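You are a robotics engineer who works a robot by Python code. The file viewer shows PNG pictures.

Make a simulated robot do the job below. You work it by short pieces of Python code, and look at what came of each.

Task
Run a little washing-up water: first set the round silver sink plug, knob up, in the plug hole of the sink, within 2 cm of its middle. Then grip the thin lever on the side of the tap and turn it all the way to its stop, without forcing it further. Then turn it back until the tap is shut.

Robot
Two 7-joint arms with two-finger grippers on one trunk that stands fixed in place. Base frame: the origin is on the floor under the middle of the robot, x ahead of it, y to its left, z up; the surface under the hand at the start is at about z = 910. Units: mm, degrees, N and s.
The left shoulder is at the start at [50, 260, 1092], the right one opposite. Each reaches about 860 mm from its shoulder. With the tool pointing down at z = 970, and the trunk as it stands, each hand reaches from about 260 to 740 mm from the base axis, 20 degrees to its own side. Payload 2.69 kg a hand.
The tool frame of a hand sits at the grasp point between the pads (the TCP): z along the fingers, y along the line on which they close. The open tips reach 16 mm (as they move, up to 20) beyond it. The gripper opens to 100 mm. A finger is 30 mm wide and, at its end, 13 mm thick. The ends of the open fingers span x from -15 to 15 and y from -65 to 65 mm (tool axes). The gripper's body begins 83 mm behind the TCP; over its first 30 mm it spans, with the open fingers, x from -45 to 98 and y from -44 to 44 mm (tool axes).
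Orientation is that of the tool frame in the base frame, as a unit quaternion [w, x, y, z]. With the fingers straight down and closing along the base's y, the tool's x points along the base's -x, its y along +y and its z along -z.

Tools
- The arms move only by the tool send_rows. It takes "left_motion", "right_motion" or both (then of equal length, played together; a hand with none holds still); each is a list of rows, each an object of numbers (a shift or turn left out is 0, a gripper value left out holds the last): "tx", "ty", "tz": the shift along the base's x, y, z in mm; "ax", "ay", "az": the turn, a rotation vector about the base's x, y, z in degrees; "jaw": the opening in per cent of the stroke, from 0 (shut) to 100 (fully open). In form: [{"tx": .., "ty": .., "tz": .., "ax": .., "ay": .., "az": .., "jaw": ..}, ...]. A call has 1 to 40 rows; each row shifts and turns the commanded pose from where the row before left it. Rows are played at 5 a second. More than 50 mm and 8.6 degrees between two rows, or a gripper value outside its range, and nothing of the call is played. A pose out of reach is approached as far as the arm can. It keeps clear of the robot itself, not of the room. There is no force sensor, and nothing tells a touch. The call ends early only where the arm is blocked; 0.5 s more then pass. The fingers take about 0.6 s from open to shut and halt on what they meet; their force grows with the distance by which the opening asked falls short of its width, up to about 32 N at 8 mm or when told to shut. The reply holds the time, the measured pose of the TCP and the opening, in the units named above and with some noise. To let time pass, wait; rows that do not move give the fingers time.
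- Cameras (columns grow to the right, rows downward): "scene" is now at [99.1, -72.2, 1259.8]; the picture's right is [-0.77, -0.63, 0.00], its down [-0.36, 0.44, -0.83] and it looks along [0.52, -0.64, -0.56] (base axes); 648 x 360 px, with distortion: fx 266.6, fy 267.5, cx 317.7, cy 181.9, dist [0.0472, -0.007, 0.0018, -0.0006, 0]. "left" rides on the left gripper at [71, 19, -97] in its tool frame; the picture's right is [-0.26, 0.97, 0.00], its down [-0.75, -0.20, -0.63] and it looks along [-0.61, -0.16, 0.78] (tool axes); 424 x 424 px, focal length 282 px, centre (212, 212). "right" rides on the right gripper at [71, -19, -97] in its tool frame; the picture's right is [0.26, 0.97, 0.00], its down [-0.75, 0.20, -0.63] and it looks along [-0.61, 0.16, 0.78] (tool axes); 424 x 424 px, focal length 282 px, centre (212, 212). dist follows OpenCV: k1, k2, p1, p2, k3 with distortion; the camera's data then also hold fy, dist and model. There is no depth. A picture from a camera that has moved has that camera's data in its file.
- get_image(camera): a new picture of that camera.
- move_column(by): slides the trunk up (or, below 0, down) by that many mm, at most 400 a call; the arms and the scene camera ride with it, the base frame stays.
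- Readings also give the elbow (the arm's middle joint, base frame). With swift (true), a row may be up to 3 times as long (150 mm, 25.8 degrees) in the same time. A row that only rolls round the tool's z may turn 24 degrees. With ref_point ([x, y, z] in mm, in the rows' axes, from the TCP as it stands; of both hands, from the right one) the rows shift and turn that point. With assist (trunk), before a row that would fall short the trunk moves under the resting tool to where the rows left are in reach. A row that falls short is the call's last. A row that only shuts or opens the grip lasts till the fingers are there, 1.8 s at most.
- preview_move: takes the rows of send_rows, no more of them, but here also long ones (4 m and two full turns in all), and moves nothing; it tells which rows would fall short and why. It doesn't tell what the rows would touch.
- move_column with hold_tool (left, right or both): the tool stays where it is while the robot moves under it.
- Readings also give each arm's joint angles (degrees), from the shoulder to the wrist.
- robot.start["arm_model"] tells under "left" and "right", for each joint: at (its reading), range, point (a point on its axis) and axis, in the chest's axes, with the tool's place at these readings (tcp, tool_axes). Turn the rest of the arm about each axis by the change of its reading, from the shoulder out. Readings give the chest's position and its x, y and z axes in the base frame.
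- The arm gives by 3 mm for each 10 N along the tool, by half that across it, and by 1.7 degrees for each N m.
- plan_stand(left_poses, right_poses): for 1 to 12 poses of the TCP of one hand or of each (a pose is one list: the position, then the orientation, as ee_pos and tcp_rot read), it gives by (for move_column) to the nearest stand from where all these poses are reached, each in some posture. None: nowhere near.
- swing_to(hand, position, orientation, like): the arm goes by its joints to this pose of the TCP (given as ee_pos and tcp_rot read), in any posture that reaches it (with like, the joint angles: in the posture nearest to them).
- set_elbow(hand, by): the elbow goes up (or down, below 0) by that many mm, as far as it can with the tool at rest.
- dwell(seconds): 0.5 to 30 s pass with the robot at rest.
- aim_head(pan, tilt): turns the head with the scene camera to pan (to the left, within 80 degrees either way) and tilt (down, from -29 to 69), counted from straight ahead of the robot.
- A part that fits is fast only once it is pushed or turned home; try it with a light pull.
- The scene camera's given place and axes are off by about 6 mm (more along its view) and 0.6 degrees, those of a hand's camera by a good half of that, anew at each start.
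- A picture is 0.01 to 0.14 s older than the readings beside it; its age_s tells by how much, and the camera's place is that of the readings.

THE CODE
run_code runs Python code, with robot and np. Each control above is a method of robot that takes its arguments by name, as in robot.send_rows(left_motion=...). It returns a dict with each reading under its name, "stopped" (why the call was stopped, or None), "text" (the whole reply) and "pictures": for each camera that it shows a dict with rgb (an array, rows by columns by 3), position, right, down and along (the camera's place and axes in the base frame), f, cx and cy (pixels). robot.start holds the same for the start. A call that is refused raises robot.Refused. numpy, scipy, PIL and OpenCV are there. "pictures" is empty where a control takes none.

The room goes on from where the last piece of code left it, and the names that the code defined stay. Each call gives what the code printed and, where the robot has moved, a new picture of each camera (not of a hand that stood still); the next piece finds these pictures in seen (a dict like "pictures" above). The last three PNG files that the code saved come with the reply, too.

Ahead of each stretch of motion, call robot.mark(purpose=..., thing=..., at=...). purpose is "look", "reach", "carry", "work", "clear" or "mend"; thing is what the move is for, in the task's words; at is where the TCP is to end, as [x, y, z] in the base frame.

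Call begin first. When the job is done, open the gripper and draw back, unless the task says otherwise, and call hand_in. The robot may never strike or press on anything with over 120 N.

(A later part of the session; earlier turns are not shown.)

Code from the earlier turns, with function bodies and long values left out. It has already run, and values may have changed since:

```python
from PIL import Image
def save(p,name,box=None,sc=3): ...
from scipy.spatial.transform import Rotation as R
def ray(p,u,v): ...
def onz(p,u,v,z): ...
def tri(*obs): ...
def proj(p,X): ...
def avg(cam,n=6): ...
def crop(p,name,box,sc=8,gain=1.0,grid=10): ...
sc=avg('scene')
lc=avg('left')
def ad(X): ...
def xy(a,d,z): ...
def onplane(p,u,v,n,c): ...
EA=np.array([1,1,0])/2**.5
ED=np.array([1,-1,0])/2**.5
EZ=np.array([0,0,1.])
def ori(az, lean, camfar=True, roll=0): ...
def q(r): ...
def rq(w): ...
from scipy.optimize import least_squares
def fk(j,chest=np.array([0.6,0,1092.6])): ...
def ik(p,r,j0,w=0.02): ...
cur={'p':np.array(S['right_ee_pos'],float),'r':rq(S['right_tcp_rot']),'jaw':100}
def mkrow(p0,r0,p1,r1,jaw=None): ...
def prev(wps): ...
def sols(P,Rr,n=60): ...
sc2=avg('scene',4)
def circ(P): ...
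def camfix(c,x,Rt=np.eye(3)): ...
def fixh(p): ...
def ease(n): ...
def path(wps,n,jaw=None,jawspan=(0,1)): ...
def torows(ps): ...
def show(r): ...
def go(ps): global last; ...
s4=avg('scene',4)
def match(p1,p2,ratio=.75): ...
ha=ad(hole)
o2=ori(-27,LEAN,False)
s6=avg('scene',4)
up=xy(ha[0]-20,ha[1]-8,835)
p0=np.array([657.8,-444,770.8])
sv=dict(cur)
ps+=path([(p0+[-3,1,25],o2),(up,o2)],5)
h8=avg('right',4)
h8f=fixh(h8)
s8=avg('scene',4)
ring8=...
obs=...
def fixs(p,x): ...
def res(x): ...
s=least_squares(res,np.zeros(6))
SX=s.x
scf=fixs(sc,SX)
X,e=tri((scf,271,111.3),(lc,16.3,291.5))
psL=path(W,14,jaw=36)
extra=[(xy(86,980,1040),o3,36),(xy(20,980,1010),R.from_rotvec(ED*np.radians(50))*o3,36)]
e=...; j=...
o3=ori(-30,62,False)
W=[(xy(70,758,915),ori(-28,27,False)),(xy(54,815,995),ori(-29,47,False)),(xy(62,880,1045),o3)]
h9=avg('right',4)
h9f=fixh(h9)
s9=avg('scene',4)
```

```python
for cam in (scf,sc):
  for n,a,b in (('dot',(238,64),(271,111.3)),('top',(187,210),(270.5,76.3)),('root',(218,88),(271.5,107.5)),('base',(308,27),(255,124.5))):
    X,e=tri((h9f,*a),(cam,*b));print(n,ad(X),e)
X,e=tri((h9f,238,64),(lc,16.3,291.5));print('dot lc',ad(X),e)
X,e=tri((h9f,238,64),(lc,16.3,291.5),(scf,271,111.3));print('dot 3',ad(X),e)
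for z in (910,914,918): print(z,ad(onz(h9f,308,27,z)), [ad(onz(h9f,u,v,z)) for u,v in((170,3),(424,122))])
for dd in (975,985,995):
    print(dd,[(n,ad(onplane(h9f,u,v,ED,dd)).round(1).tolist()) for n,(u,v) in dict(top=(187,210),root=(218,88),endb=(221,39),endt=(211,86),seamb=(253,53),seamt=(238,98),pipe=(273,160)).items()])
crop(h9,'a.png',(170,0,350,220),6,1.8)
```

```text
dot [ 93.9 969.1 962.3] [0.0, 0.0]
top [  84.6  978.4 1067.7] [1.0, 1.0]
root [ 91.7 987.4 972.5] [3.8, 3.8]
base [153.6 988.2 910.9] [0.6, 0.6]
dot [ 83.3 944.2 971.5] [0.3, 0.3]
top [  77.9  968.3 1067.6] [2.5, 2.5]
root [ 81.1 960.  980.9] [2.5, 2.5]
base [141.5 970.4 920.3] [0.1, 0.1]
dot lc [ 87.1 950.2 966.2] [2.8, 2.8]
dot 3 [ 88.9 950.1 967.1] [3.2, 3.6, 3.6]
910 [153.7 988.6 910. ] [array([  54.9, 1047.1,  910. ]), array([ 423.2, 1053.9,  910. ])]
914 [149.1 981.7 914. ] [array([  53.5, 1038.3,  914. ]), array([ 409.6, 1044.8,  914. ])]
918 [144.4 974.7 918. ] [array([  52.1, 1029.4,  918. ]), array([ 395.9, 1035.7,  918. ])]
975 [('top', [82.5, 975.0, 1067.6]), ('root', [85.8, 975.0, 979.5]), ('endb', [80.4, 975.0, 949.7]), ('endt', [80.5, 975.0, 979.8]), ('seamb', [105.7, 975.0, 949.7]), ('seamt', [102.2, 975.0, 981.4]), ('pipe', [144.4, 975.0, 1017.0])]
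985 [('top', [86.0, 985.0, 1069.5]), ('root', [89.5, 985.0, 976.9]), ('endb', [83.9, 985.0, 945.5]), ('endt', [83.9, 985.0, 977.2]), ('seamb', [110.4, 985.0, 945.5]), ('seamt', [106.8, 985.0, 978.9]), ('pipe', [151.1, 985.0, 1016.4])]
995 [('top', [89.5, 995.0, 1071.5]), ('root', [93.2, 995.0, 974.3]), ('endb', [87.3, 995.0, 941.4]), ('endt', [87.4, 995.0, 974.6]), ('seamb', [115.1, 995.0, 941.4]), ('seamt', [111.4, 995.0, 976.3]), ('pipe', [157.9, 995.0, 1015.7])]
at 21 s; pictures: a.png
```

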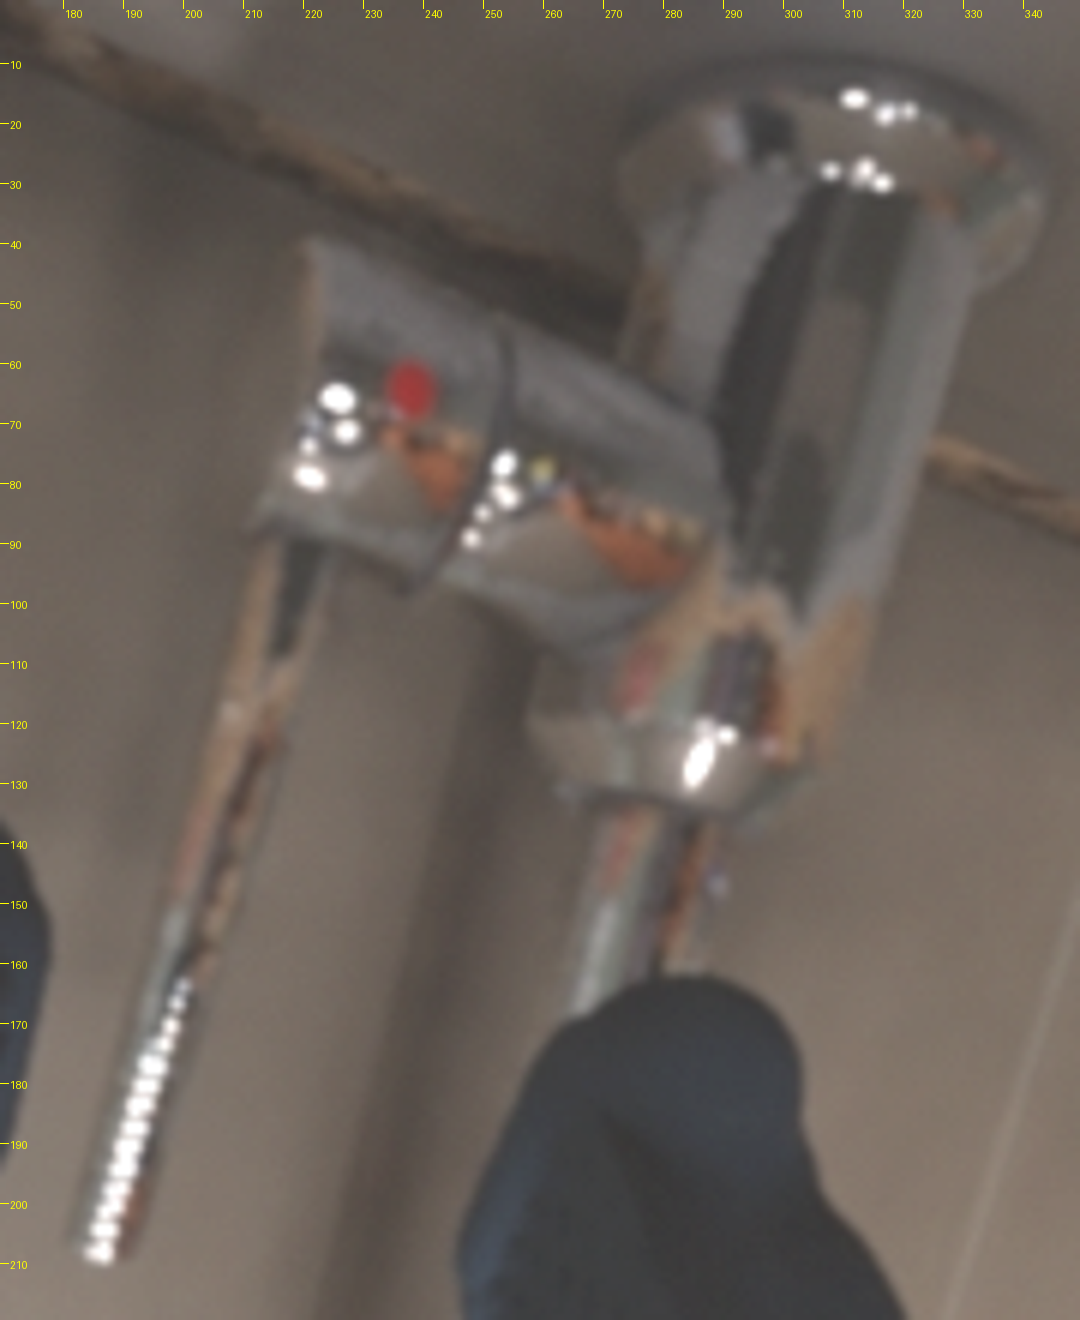

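```python
GL=xy(86.8,984,1047)
ps=path([(GL,o3)],6,jaw=30)
print(robot.preview_move(right_motion=torows(ps))['text'])
go(ps)
h10=avg('right',4);h10f=fixh(h10);s10=avg('scene',4)
crop(h10,'a.png',(0,0,424,424),3,1.5,grid=20);crop(s10,'b.png',(220,140,320,250),9,1.6)
```

```text
every row is in reach
t 22.8
stopped None
right_ee_pos [758.1, -634.3, 1047.8]
right_tcp_rot [0.497, 0.222, 0.828, -0.133]
right_finger_gap 29.4
right_joint angles [94.1, 47.4, -86.3, 41.2, -125.3, 41.4, -143.2]
right_elbow [284.6, -490.3, 1111.4]
chest position [0.5, 0.5, 1090.7]
err [0.9 0.1 0.8] ad [  87.5  984.6 1047.8] rot err [ 0.1  0.  -0. ]
at 23 s; pictures: scene, right, a.png, b.png
```

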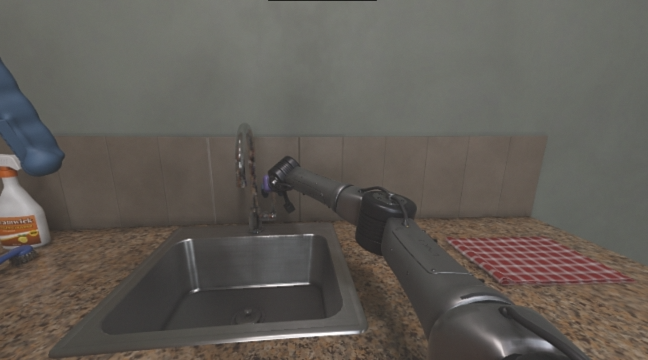

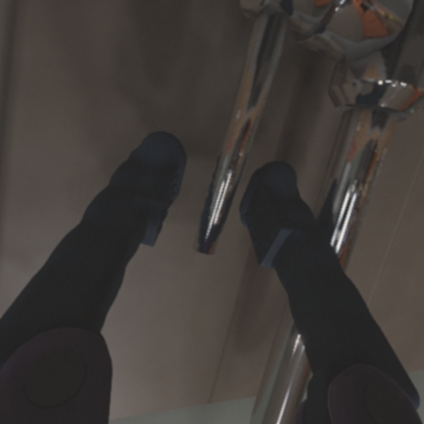

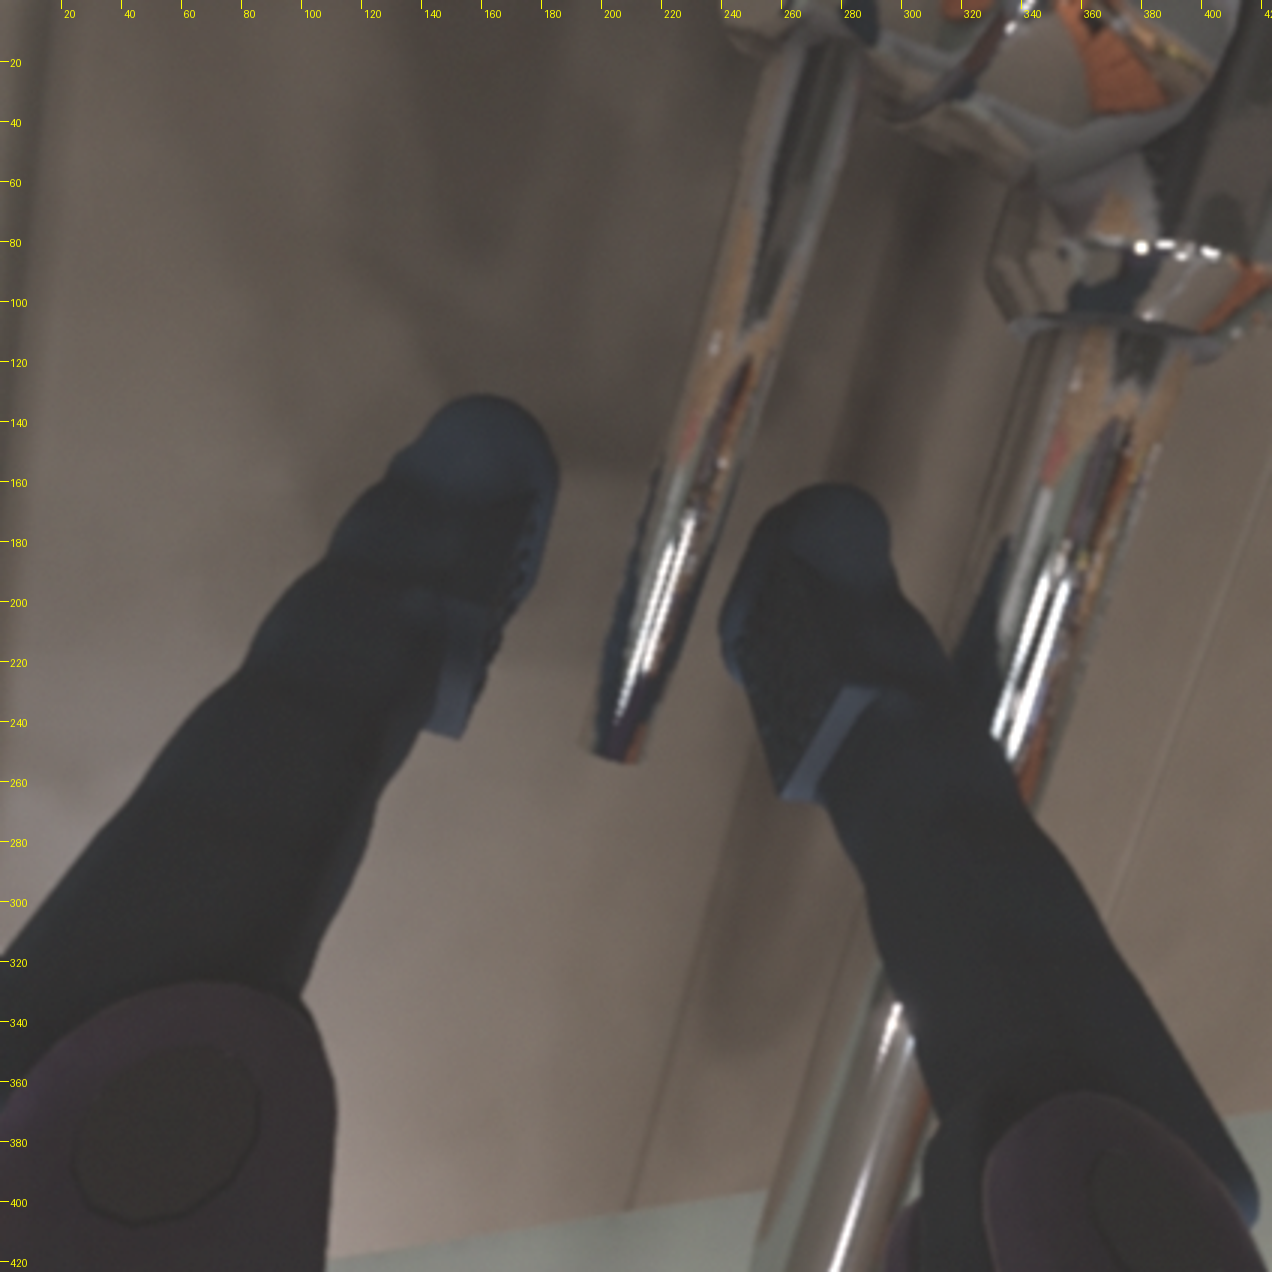

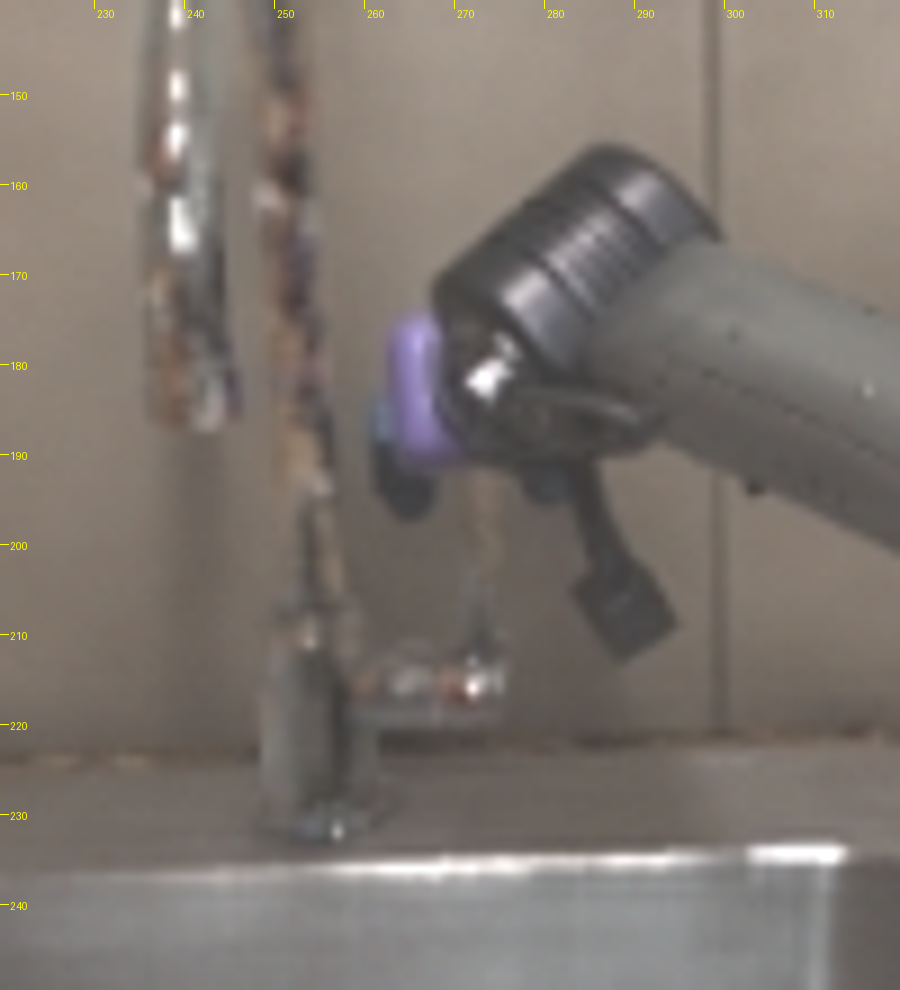

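```python
X,e=tri((h9f,187,210),(h10f,203,252.5));print('top',ad(X),e)
X2,e=tri((h9f,218,88.5),(h10f,272,14));print('root',ad(X2),e)
X3,e=tri((h9f,279,133),(h10f,371,107));print('collar front',ad(X3),e)
P=np.array(last['right_ee_pos']);Rm=rq(last['right_tcp_rot'])
for dd in (978,982,986,990):
    pts=[onplane(h10f,u,v,ED,dd) for u,v in((203,252.5),(220.5,200),(245,110),(272,14))]
    print(dd,[ad(x) for x in pts],Rm.inv().apply(pts[1]-P))
```

```text
top [  87.2  988.2 1070.1] [0.1, 0.1]
root [ 88.6 981.4 978.3] [0.4, 0.4]
collar front [146.5 980.1 994.4] [0.6, 0.6]
978 [array([  82.5,  978. , 1066.4]), array([  84.6,  978. , 1045.3]), array([  85.8,  978. , 1012.2]), array([ 87.2, 978. , 980.3])] [ 5.5 -1.1 -5.1]
982 [array([  84.4,  982. , 1067.8]), array([  86.5,  982. , 1045.9]), array([  87.8,  982. , 1011.4]), array([ 89.3, 982. , 978.1])] [ 3.  -0.3 -1.5]
986 [array([  86.2,  986. , 1069.3]), array([  88.5,  986. , 1046.4]), array([  89.7,  986. , 1010.5]), array([ 91.3, 986. , 975.8])] [0.4 0.5 2.1]
990 [array([  88.1,  990. , 1070.7]), array([  90.4,  990. , 1047. ]), array([  91.7,  990. , 1009.7]), array([ 93.4, 990. , 973.6])] [-2.1  1.4  5.7]
at 23 s; pictures: none, as the robot has not moved
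```

```python
go([(GL,o3,4)])
hG=avg('right',3);PG=np.array(last['right_ee_pos'])
PIV=xy(100,985,961.5);zt=o3.apply([0,0,1])
def lev(th,piv=None):
    piv=PIV if piv is None else piv
    Q=R.from_rotvec(ED*np.radians(th));u=Q.apply(EZ)
    y=np.cross(zt,-u);y/=np.linalg.norm(y);x=np.cross(y,zt)
    return piv+Q.apply(GL-piv),R.from_matrix(np.c_[x,y,zt])
print(ad(lev(30)[0]),np.degrees((lev(0)[1]*o3.inv()).magnitude()))
assert ad(lev(30)[0])[0]<60 and np.degrees((lev(0)[1]*o3.inv()).magnitude())<.1
robot.mark(purpose='work',thing='thin lever of the tap: turn it open to its stop',at=[float(x) for x in lev(30)[0]])
go([lev(t)+(4,) for t in (1.7,3.4)])
h11=avg('right',3);s11=avg('scene',3)
Image.fromarray(np.hstack([hG['rgb'],h11['rgb']])).resize((1696,848),Image.BICUBIC).point(lambda v:min(255,int(v*1.6))).save('a.png');crop(s11,'b.png',(220,140,320,250),9,1.6)
```

```text
t 23.4
stopped None
right_ee_pos [758.5, -633.8, 1047.6]
right_tcp_rot [0.497, 0.222, 0.828, -0.133]
right_finger_gap 2.6
right_joint angles [94.1, 47.4, -86.3, 41.1, -125.3, 41.4, -143.2]
right_elbow [289.4, -486.7, 1109.6]
chest position [0.6, 0.6, 1090.6]
err [1.3 0.6 0.6] ad [  88.2  984.5 1047.6] rot err [ 0.1  0.  -0. ]
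[  45.8  984.  1028.9] 3.578124016646457e-15
t 24.2
stopped None
right_ee_pos [758.0, -634.5, 1047.5]
right_tcp_rot [0.502, 0.248, 0.82, -0.115]
right_finger_gap 2.6
right_joint angles [93.8, 47.7, -85.7, 41.5, -125.7, 41.2, -139.4]
right_elbow [286.5, -490.8, 1107.7]
chest position [0.9, 1.0, 1090.7]
err [4.4 3.5 1.4] ad [  87.3  984.6 1047.5] rot err [ 0.1 -0.1  0.2]
at 24 s; pictures: scene, right, a.png, b.png
```

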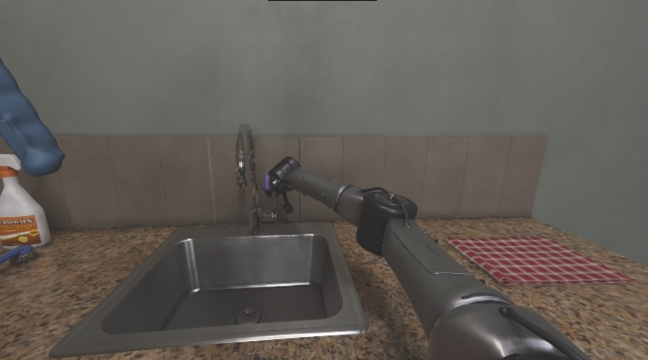

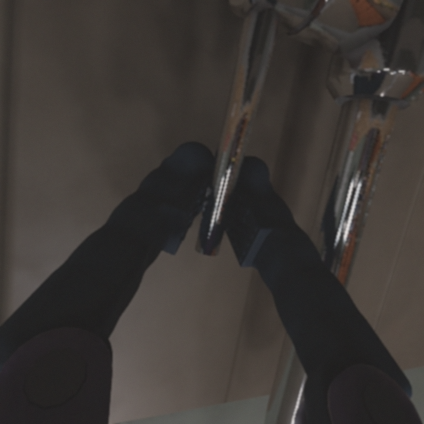

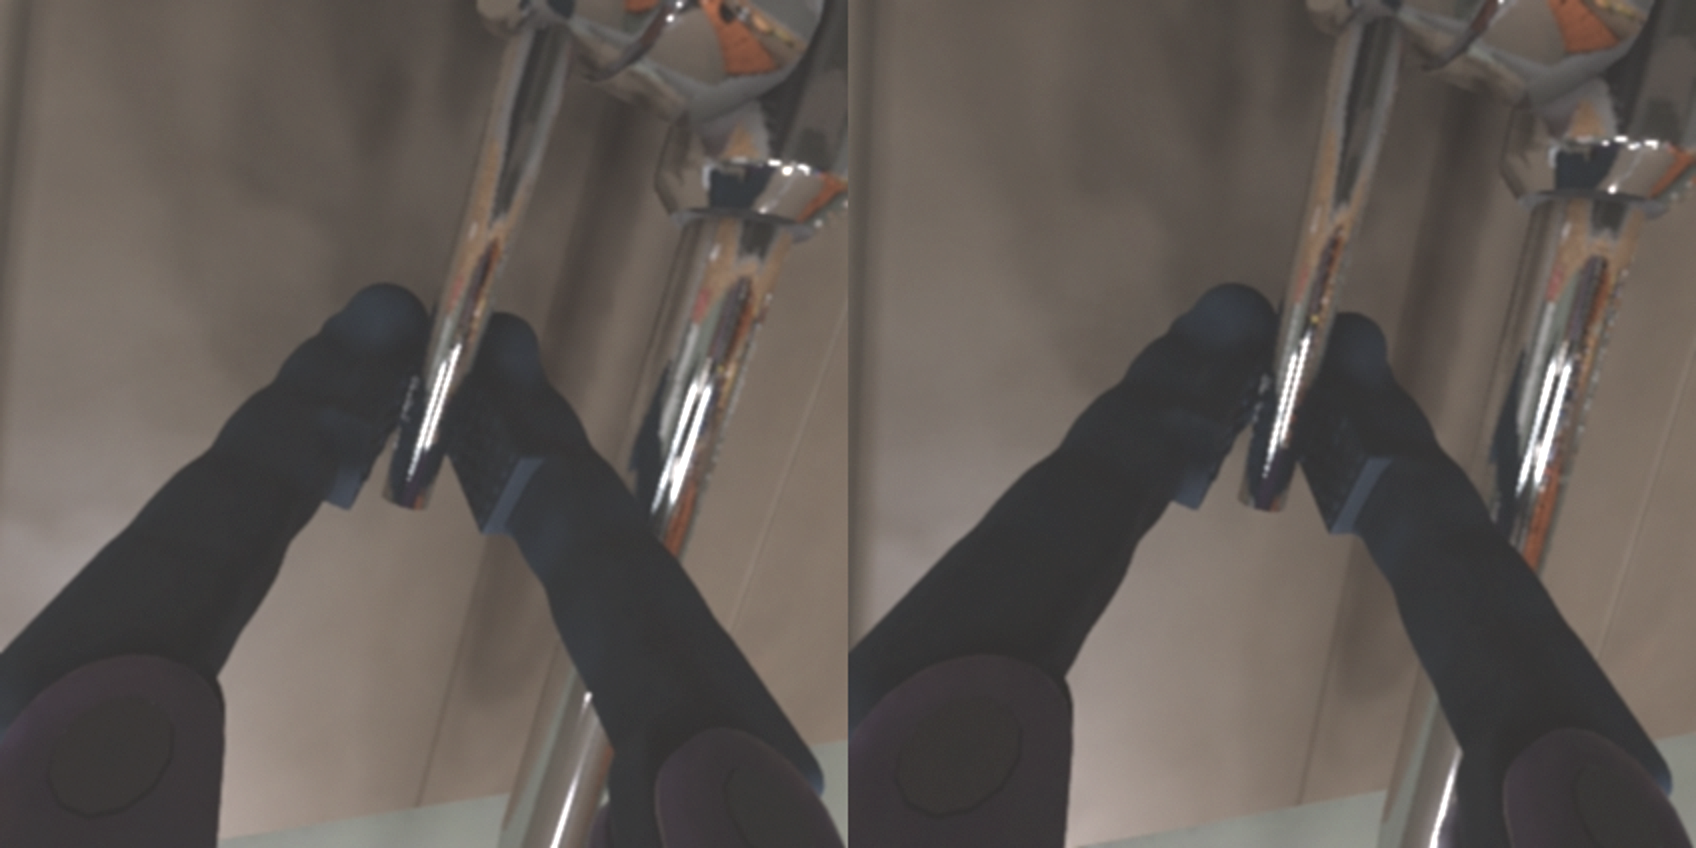

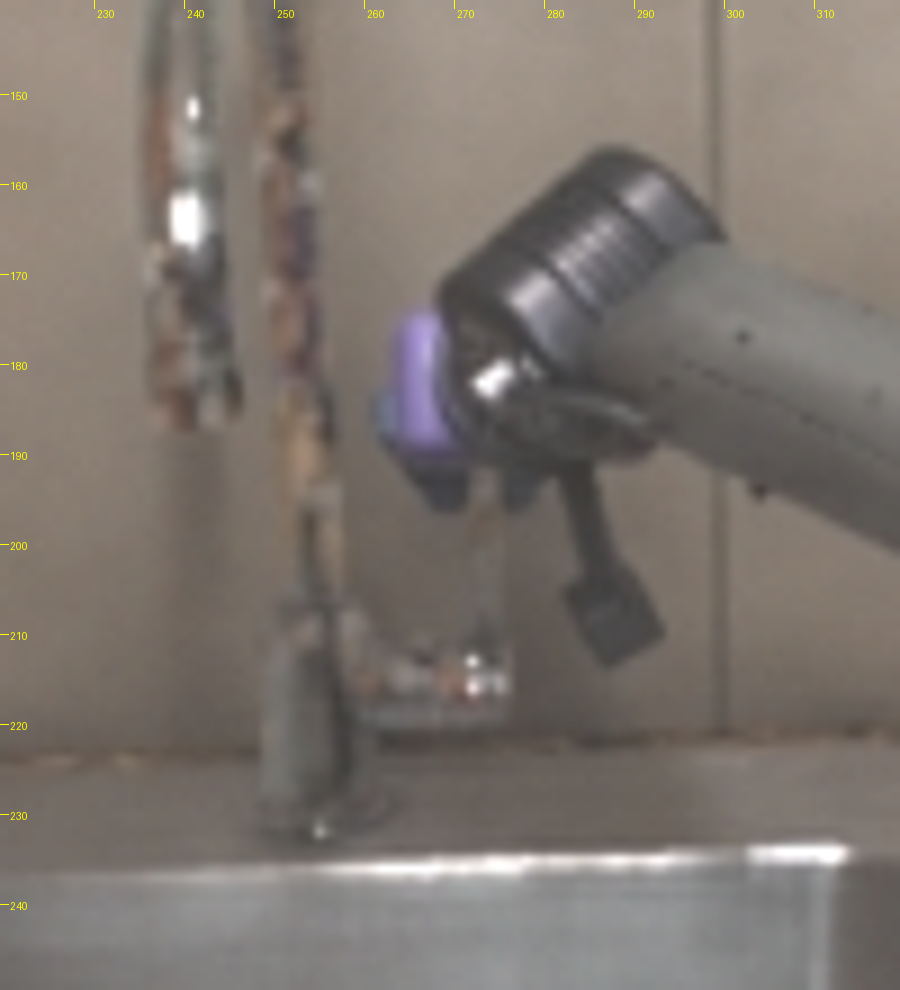

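```python
HUB=xy(88,985,961.5);GL=xy(87.3,984,1047)
def lev(th,phi=0):
    Q=R.from_rotvec(EA*np.radians(th)*SG)
    return HUB+Q.apply(GL-HUB),R.from_rotvec(EA*np.radians(phi)*SG)*o3
SG=1
if ad(lev(30)[0])[1]>985: SG=-1
print(SG,ad(lev(30)[0]))
robot.mark(purpose='work',thing='thin lever of the tap: turn it open to its stop',at=[float(x) for x in lev(45)[0]])
go([lev(0)+(4,),lev(0)+(0,),lev(1.7,1)+(0,),lev(3.5,2)+(0,)])
h12=avg('right',3);s12=avg('scene',3)
def pair(a,b): Image.fromarray(np.hstack([a['rgb'],b['rgb']])).resize((1696,848),Image.BICUBIC).point(lambda v:min(255,int(v*1.6))).save('a.png')
pair(hG,h12);crop(s12,'b.png',(200,140,340,330),6,1.6)
```

```text
-1 [  87.3  941.4 1035. ]
t 30.0
stopped None
right_ee_pos [756.4, -633.1, 1047.4]
right_tcp_rot [0.512, 0.22, 0.818, -0.141]
right_finger_gap 2.6
right_joint angles [93.7, 49.0, -87.2, 44.9, -130.0, 40.7, -137.7]
right_elbow [281.3, -494.6, 1106.6]
chest position [0.7, 0.5, 1090.7]
err [ 2.6 -2.7  0.6] ad [  87.2  982.5 1047.4] rot err [ 0.1 -0.3 -0.3]
at 34 s; pictures: scene, right, a.png, b.png
```

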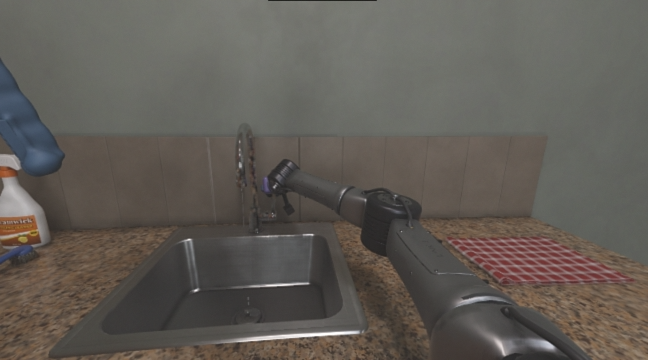

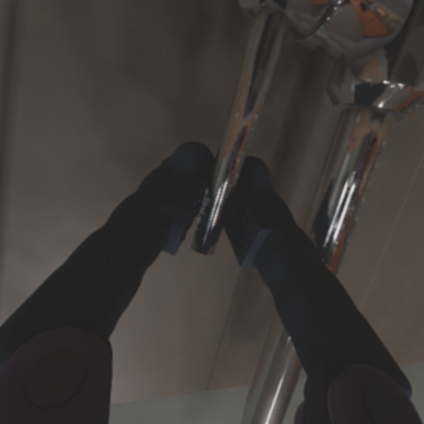

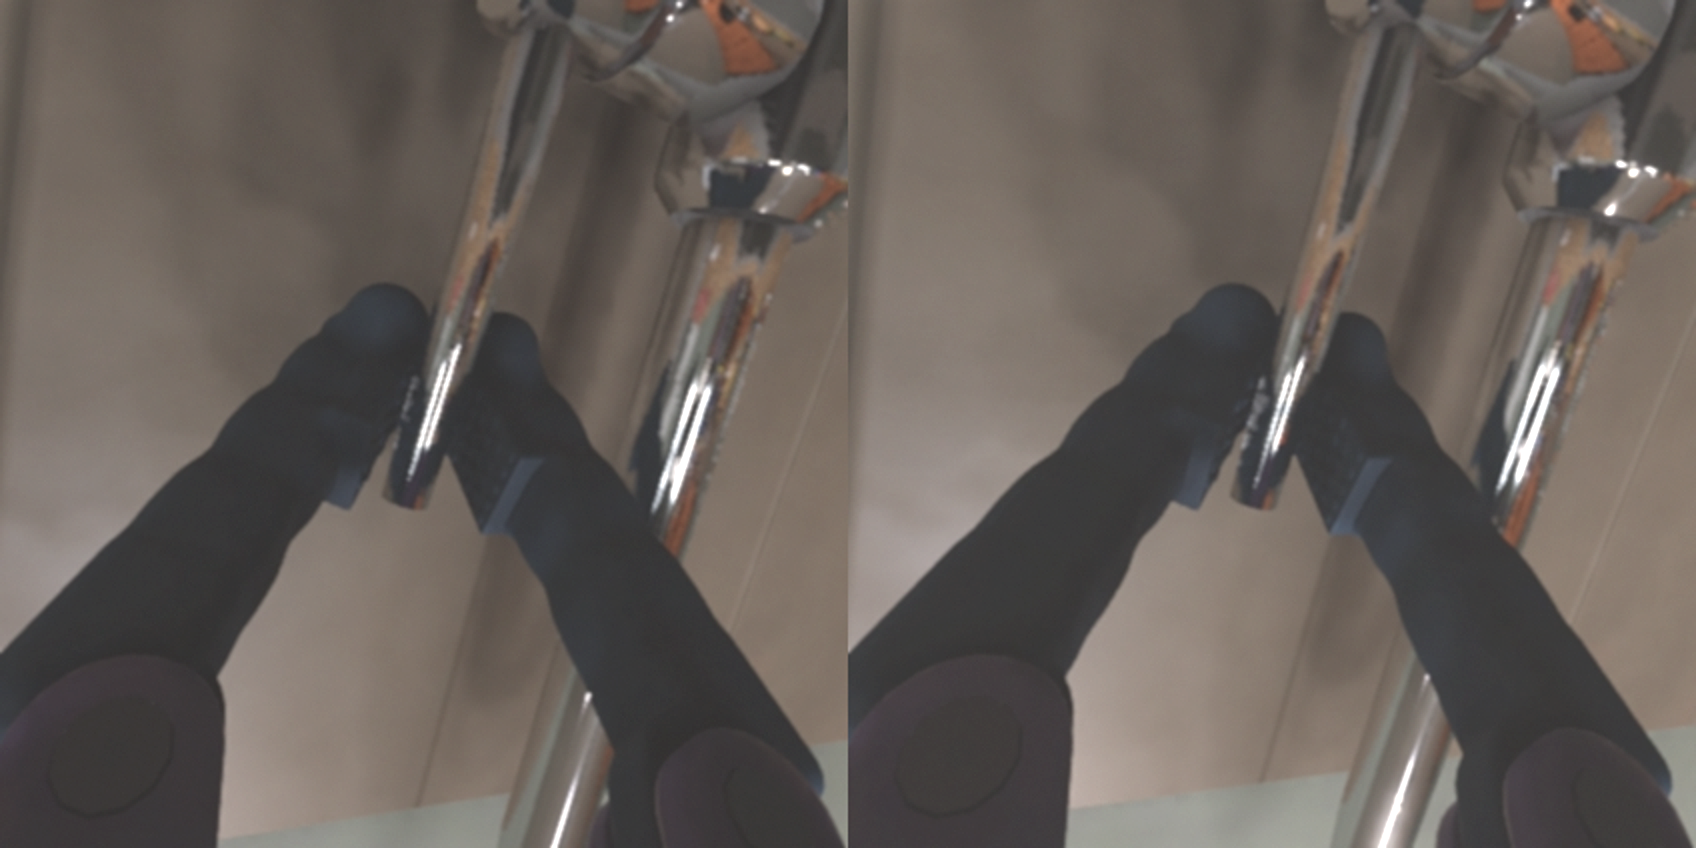

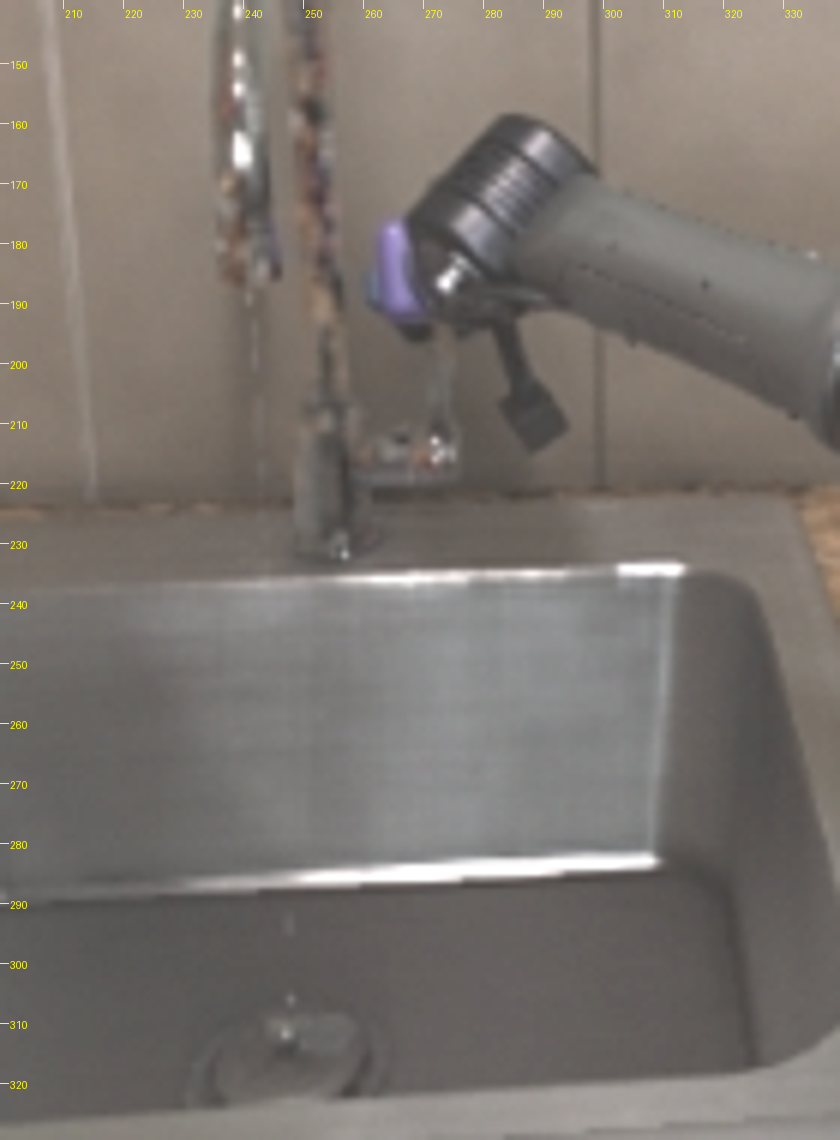

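```python
def lev(th):
    Q=R.from_rotvec(-EA*np.radians(th));u=Q.apply(EZ)
    O=R.from_rotvec(-EA*np.radians(0.45*th))*o3
    ut=O.inv().apply(u); roll=np.degrees(np.arctan2(-ut[1],-ut[0]))
    return HUB+Q.apply(GL-HUB),O*R.from_euler('z',np.clip(roll,-14,14),degrees=True)
def meas(r,th):
    P=np.array(r['right_ee_pos']);v=ad(P)-ad(HUB);rad=np.hypot(v[1],v[2]);m=np.degrees(np.arctan2(-v[1],v[2]))-0.67
    return m,np.radians(th-m)*rad,rad-85.5,v[0]
def step(ths,jaw=0):
    global last,TH
    ps=[lev(t)+(jaw,) for t in ths];last=robot.send_rows(right_motion=torows(ps));cur['p'],cur['r'],cur['jaw']=ps[-1];TH=ths[-1]
    m=meas(last,TH);print('t',last['t'],'cmd',TH,'meas/lag/rad/a',np.array(m),'gap',last['right_finger_gap'],np.array(last['right_joint angles']),last['stopped']);return m
print(robot.preview_move(right_motion=torows([lev(t)+(0,) for t in range(10,91,10)]))['text'])
m=step([6,9,12,15,17])
h13=avg('right',1);s13=avg('scene',1);pair(hG,h13);crop(s13,'b.png',(200,140,340,330),6,1.6)
```

```text
right hand would fall short: row 4, 5, 6, 7, 8, 9 (row 4: joint 5 at its end (1 is at the shoulder); short by 5.0 mm and 2.0 degrees; another posture of the arm reaches the last pose; with assist the robot looks for a place from which the rows are in reach)
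t 38.3 cmd 17 meas/lag/rad/a [15.2  2.8  1.5  1. ] gap 2.6 [  92.1   54.8  -88.9   58.2 -144.    40.7 -125.8] None
at 40 s; pictures: scene, right, a.png, b.png
```

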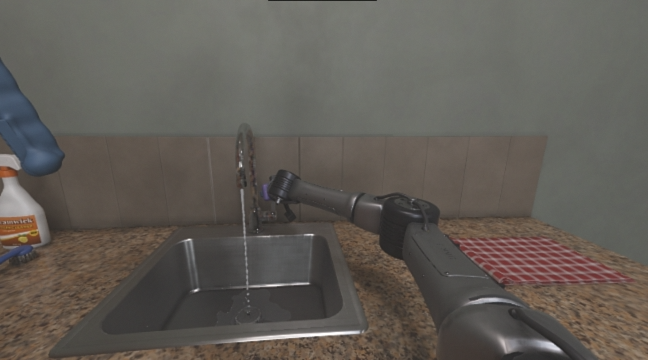

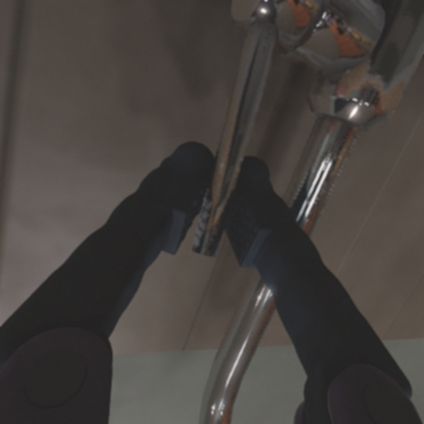

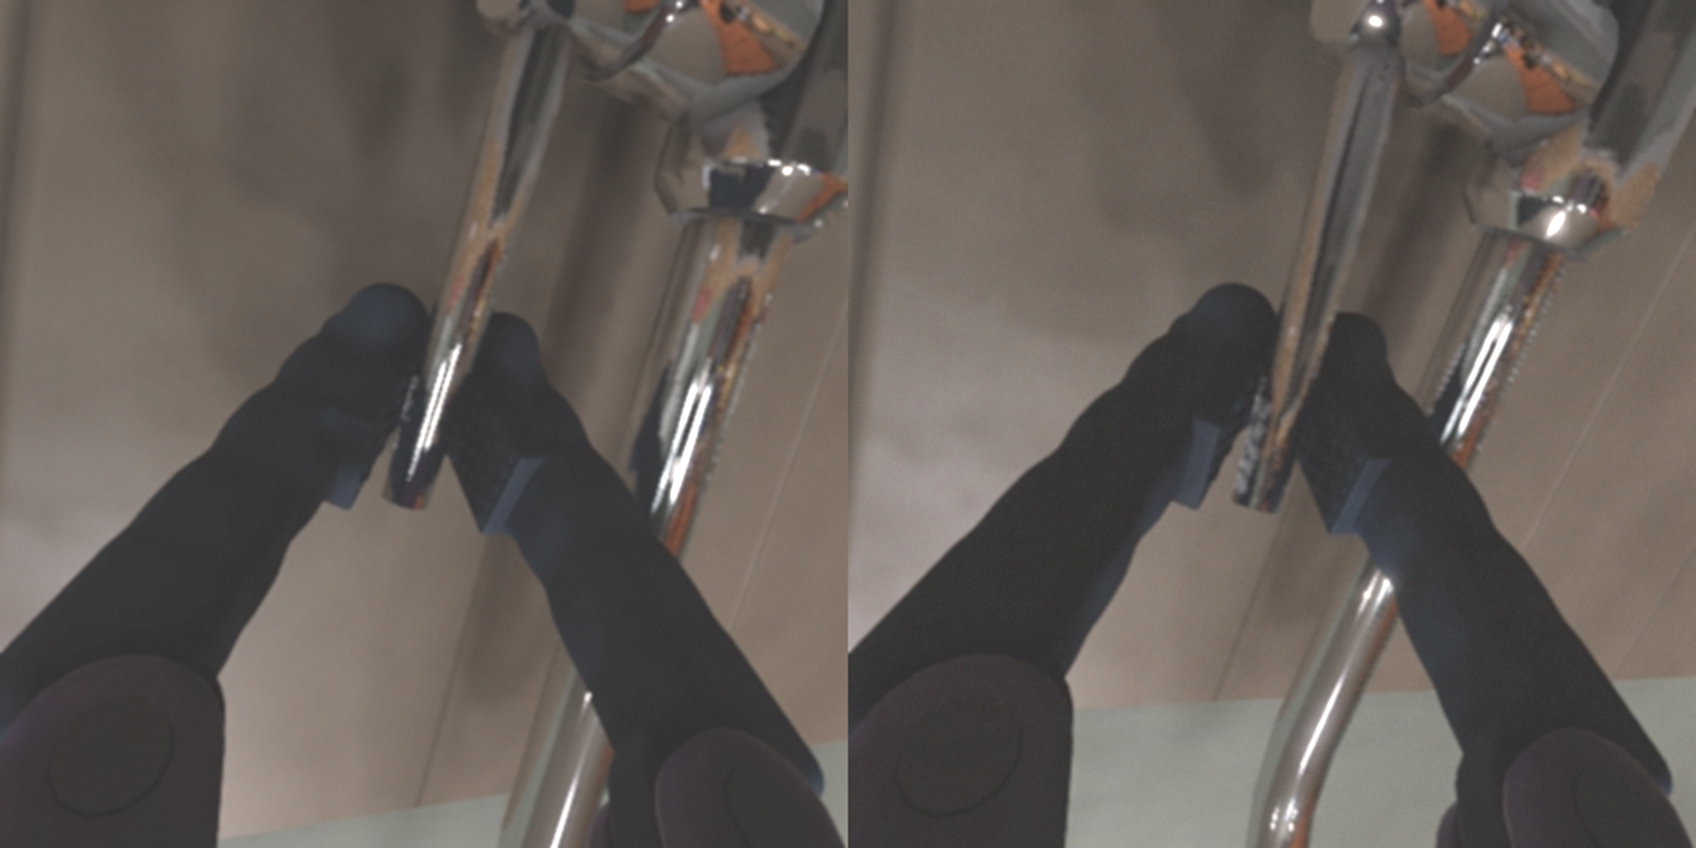

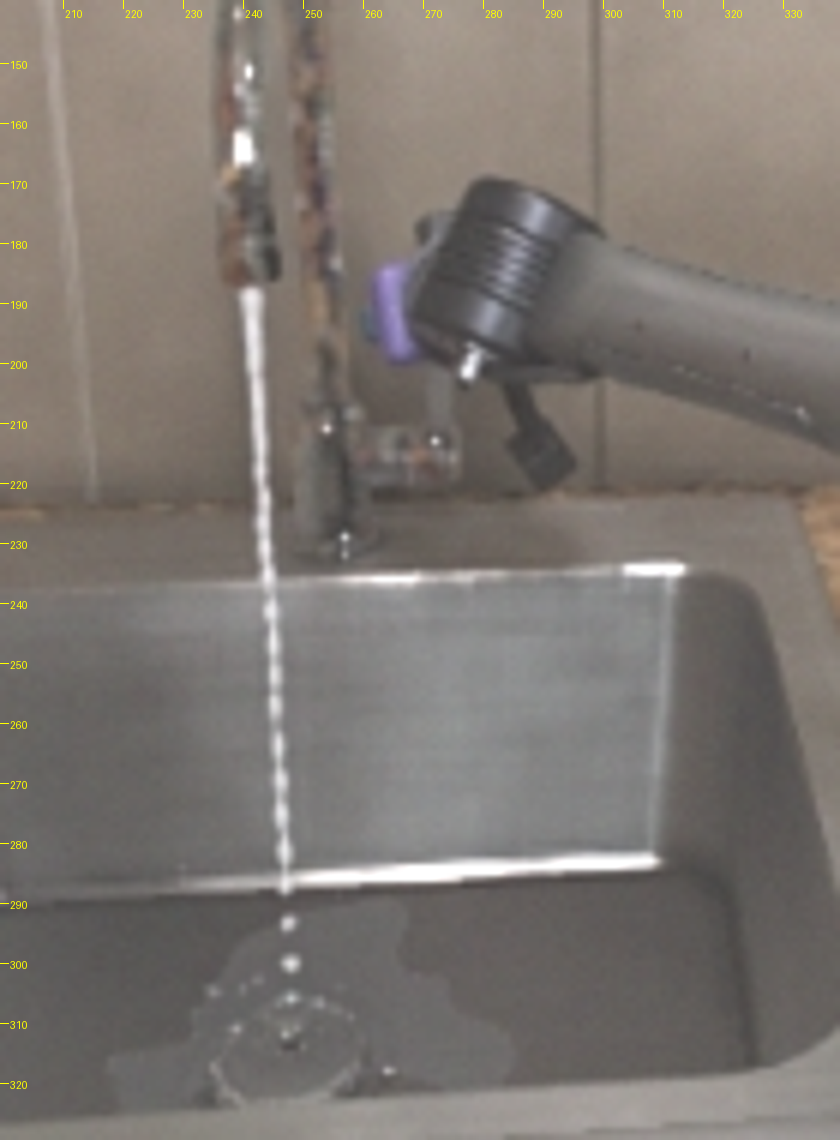

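```python
def lev(th):
    Q=R.from_rotvec(-EA*np.radians(th));u=Q.apply(EZ)
    phi=np.interp(th,[0,17,30,45,90],[0,7.65,8.5,7,3]);yaw=np.interp(th,[0,20,45,62,90],[0,0,-6,-10,-10])
    O=R.from_rotvec(-EA*np.radians(phi))*R.from_euler('z',yaw,degrees=True)*o3
    ut=O.inv().apply(u); roll=np.degrees(np.arctan2(-ut[1],-ut[0]))
    roll=np.clip(roll,-9,9)*np.interp(th,[45,62],[1,0])
    return HUB+Q.apply(GL-HUB),O*R.from_euler('z',roll,degrees=True)
t=robot.preview_move(right_motion=torows([lev(t)+(0,) for t in (25,35,45,55,65,75,90)]))['text'];print(t)
log=[]
while TH<33:
    m=step([TH+2,TH+4]);log.append(m)
    if m[1]>5 or last['stopped']: break
h14=avg('right',1);s14=avg('scene',1);pair(hG,h14);crop(s14,'b.png',(200,140,340,330),6,1.6)
```

```text
every row is in reach
t 43.9 cmd 21 meas/lag/rad/a [19.2  2.8  2.4  1.4] gap 2.8 [  92.1   55.5  -89.3   60.4 -145.6   42.  -125.2] None
t 45.1 cmd 25 meas/lag/rad/a [23.6  2.1  2.   1.2] gap 3.1 [  91.7   56.3  -89.5   62.8 -148.2   43.6 -123.1] None
t 46.1 cmd 29 meas/lag/rad/a [27.1  2.9  2.7 -0. ] gap 3.1 [  91.5   56.7  -89.7   64.6 -149.7   45.2 -121.9] None
t 47.2 cmd 33 meas/lag/rad/a [32.2  1.2  1.4  2.1] gap 2.8 [  91.4   57.   -90.    66.2 -150.6   47.  -121.5] None
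at 49 s; pictures: scene, right, a.png, b.png
```

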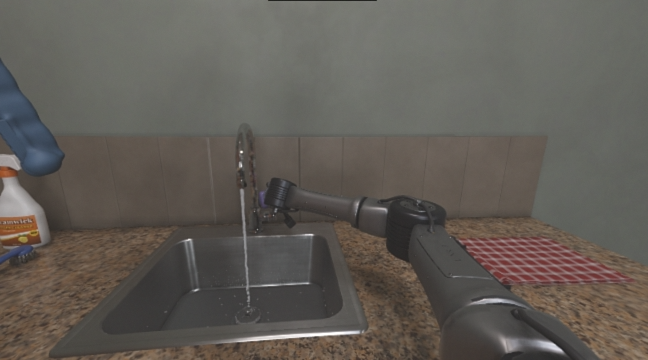

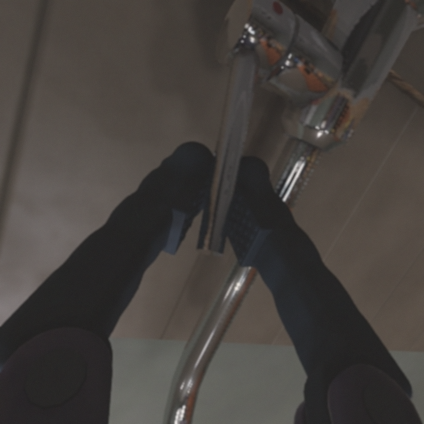

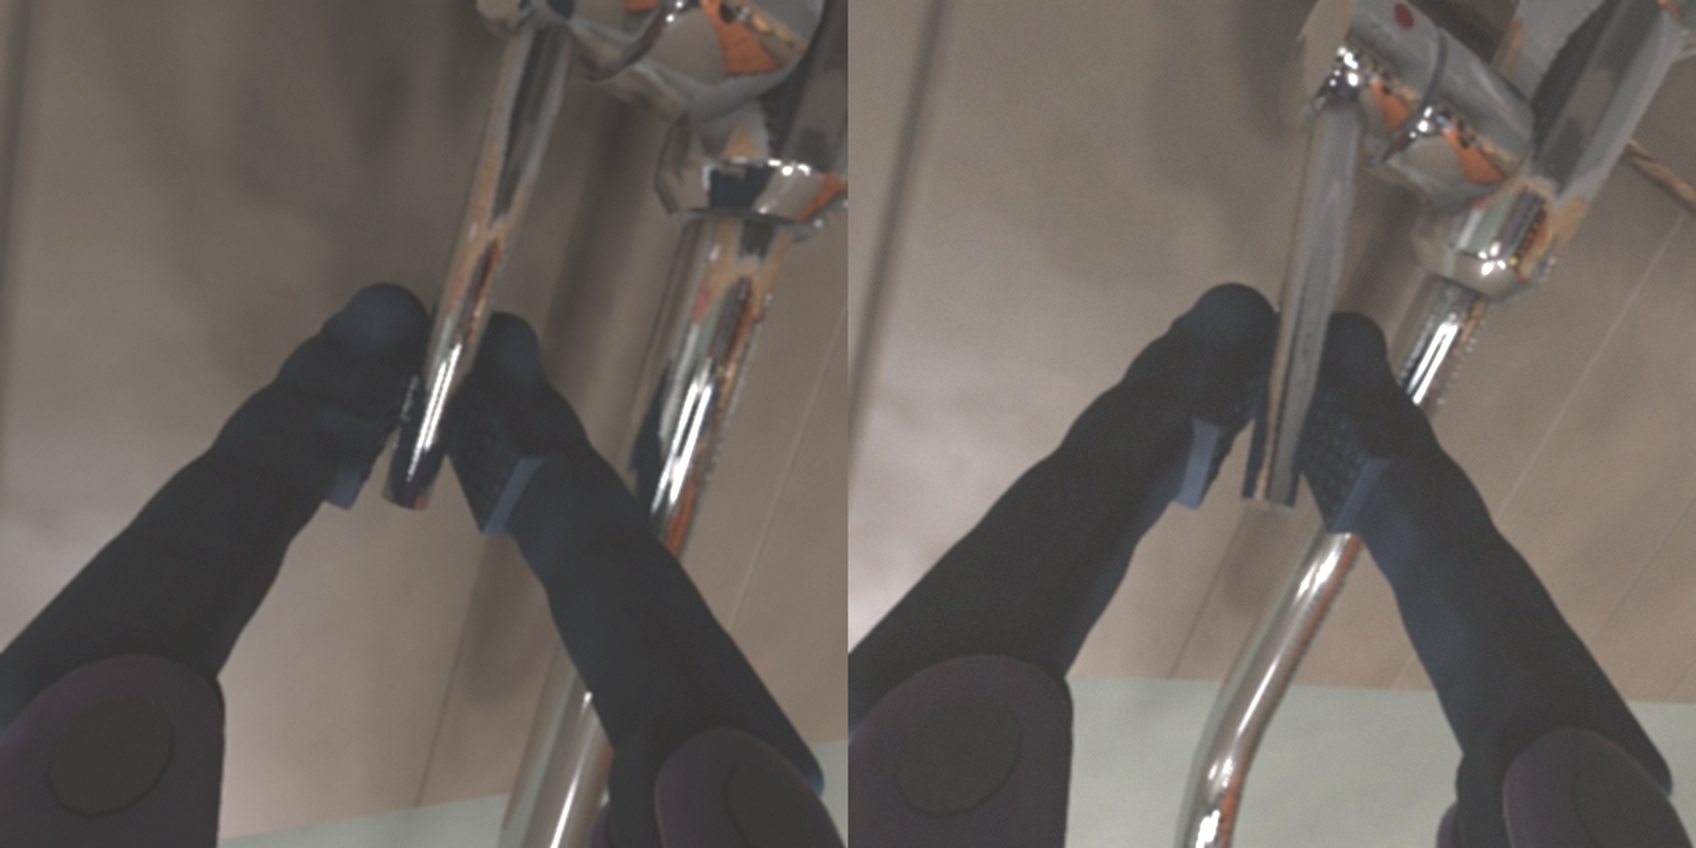

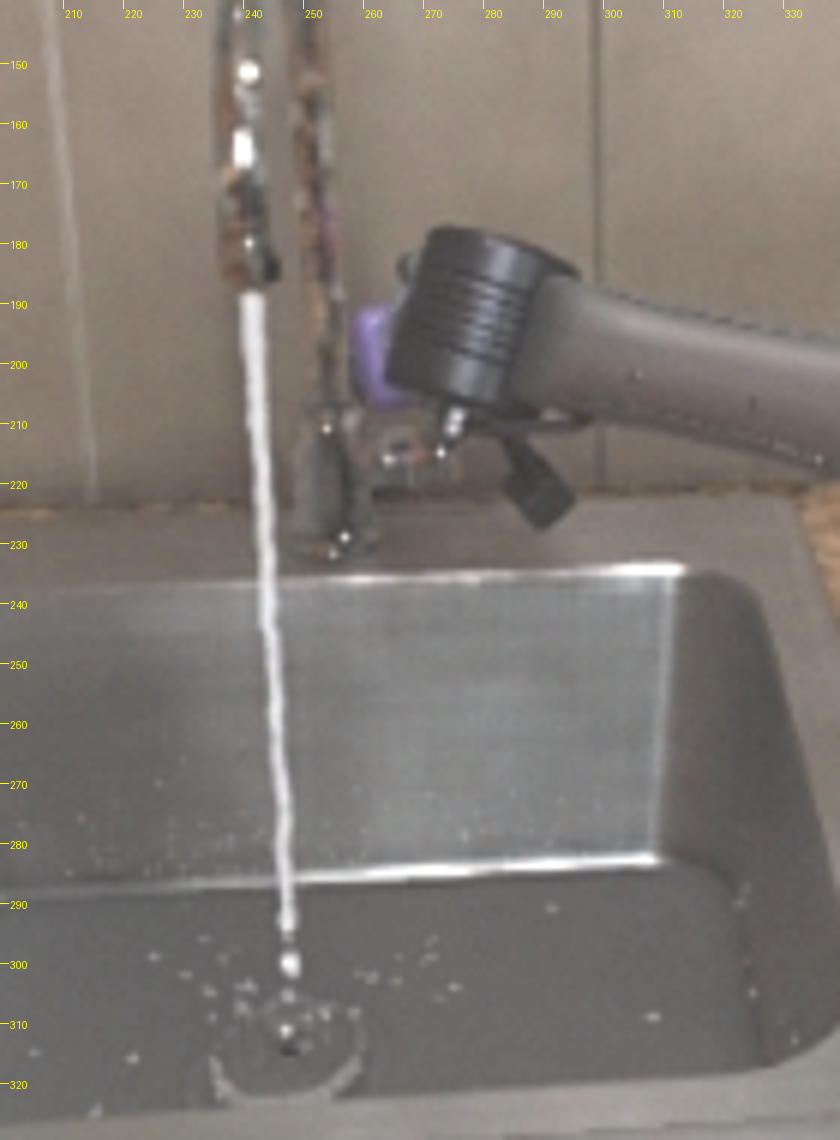

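```python
def creep(upto):
    lag=0
    while TH<upto:
        m=step([TH+1.5] if lag>3.5 else [TH+1.7,TH+3.4]);log.append(m);lag=m[1]
        if lag>4.8 or last['stopped']: break
creep(62)
h15=avg('right',1);s15=avg('scene',1);pair(h14,h15);crop(s15,'b.png',(200,140,340,330),6,1.6)
```

```text
t 52.4 cmd 36.4 meas/lag/rad/a [35.   2.1  2.1  1. ] gap 2.8 [  91.2   57.1  -90.1   67.3 -151.8   48.5 -120.2] None
t 53.3 cmd 39.8 meas/lag/rad/a [35.5  6.6  2.   1. ] gap 2.8 [  91.1   57.   -90.1   67.5 -152.3   49.  -119.7] None
at 55 s; pictures: scene, a.png, b.png
```

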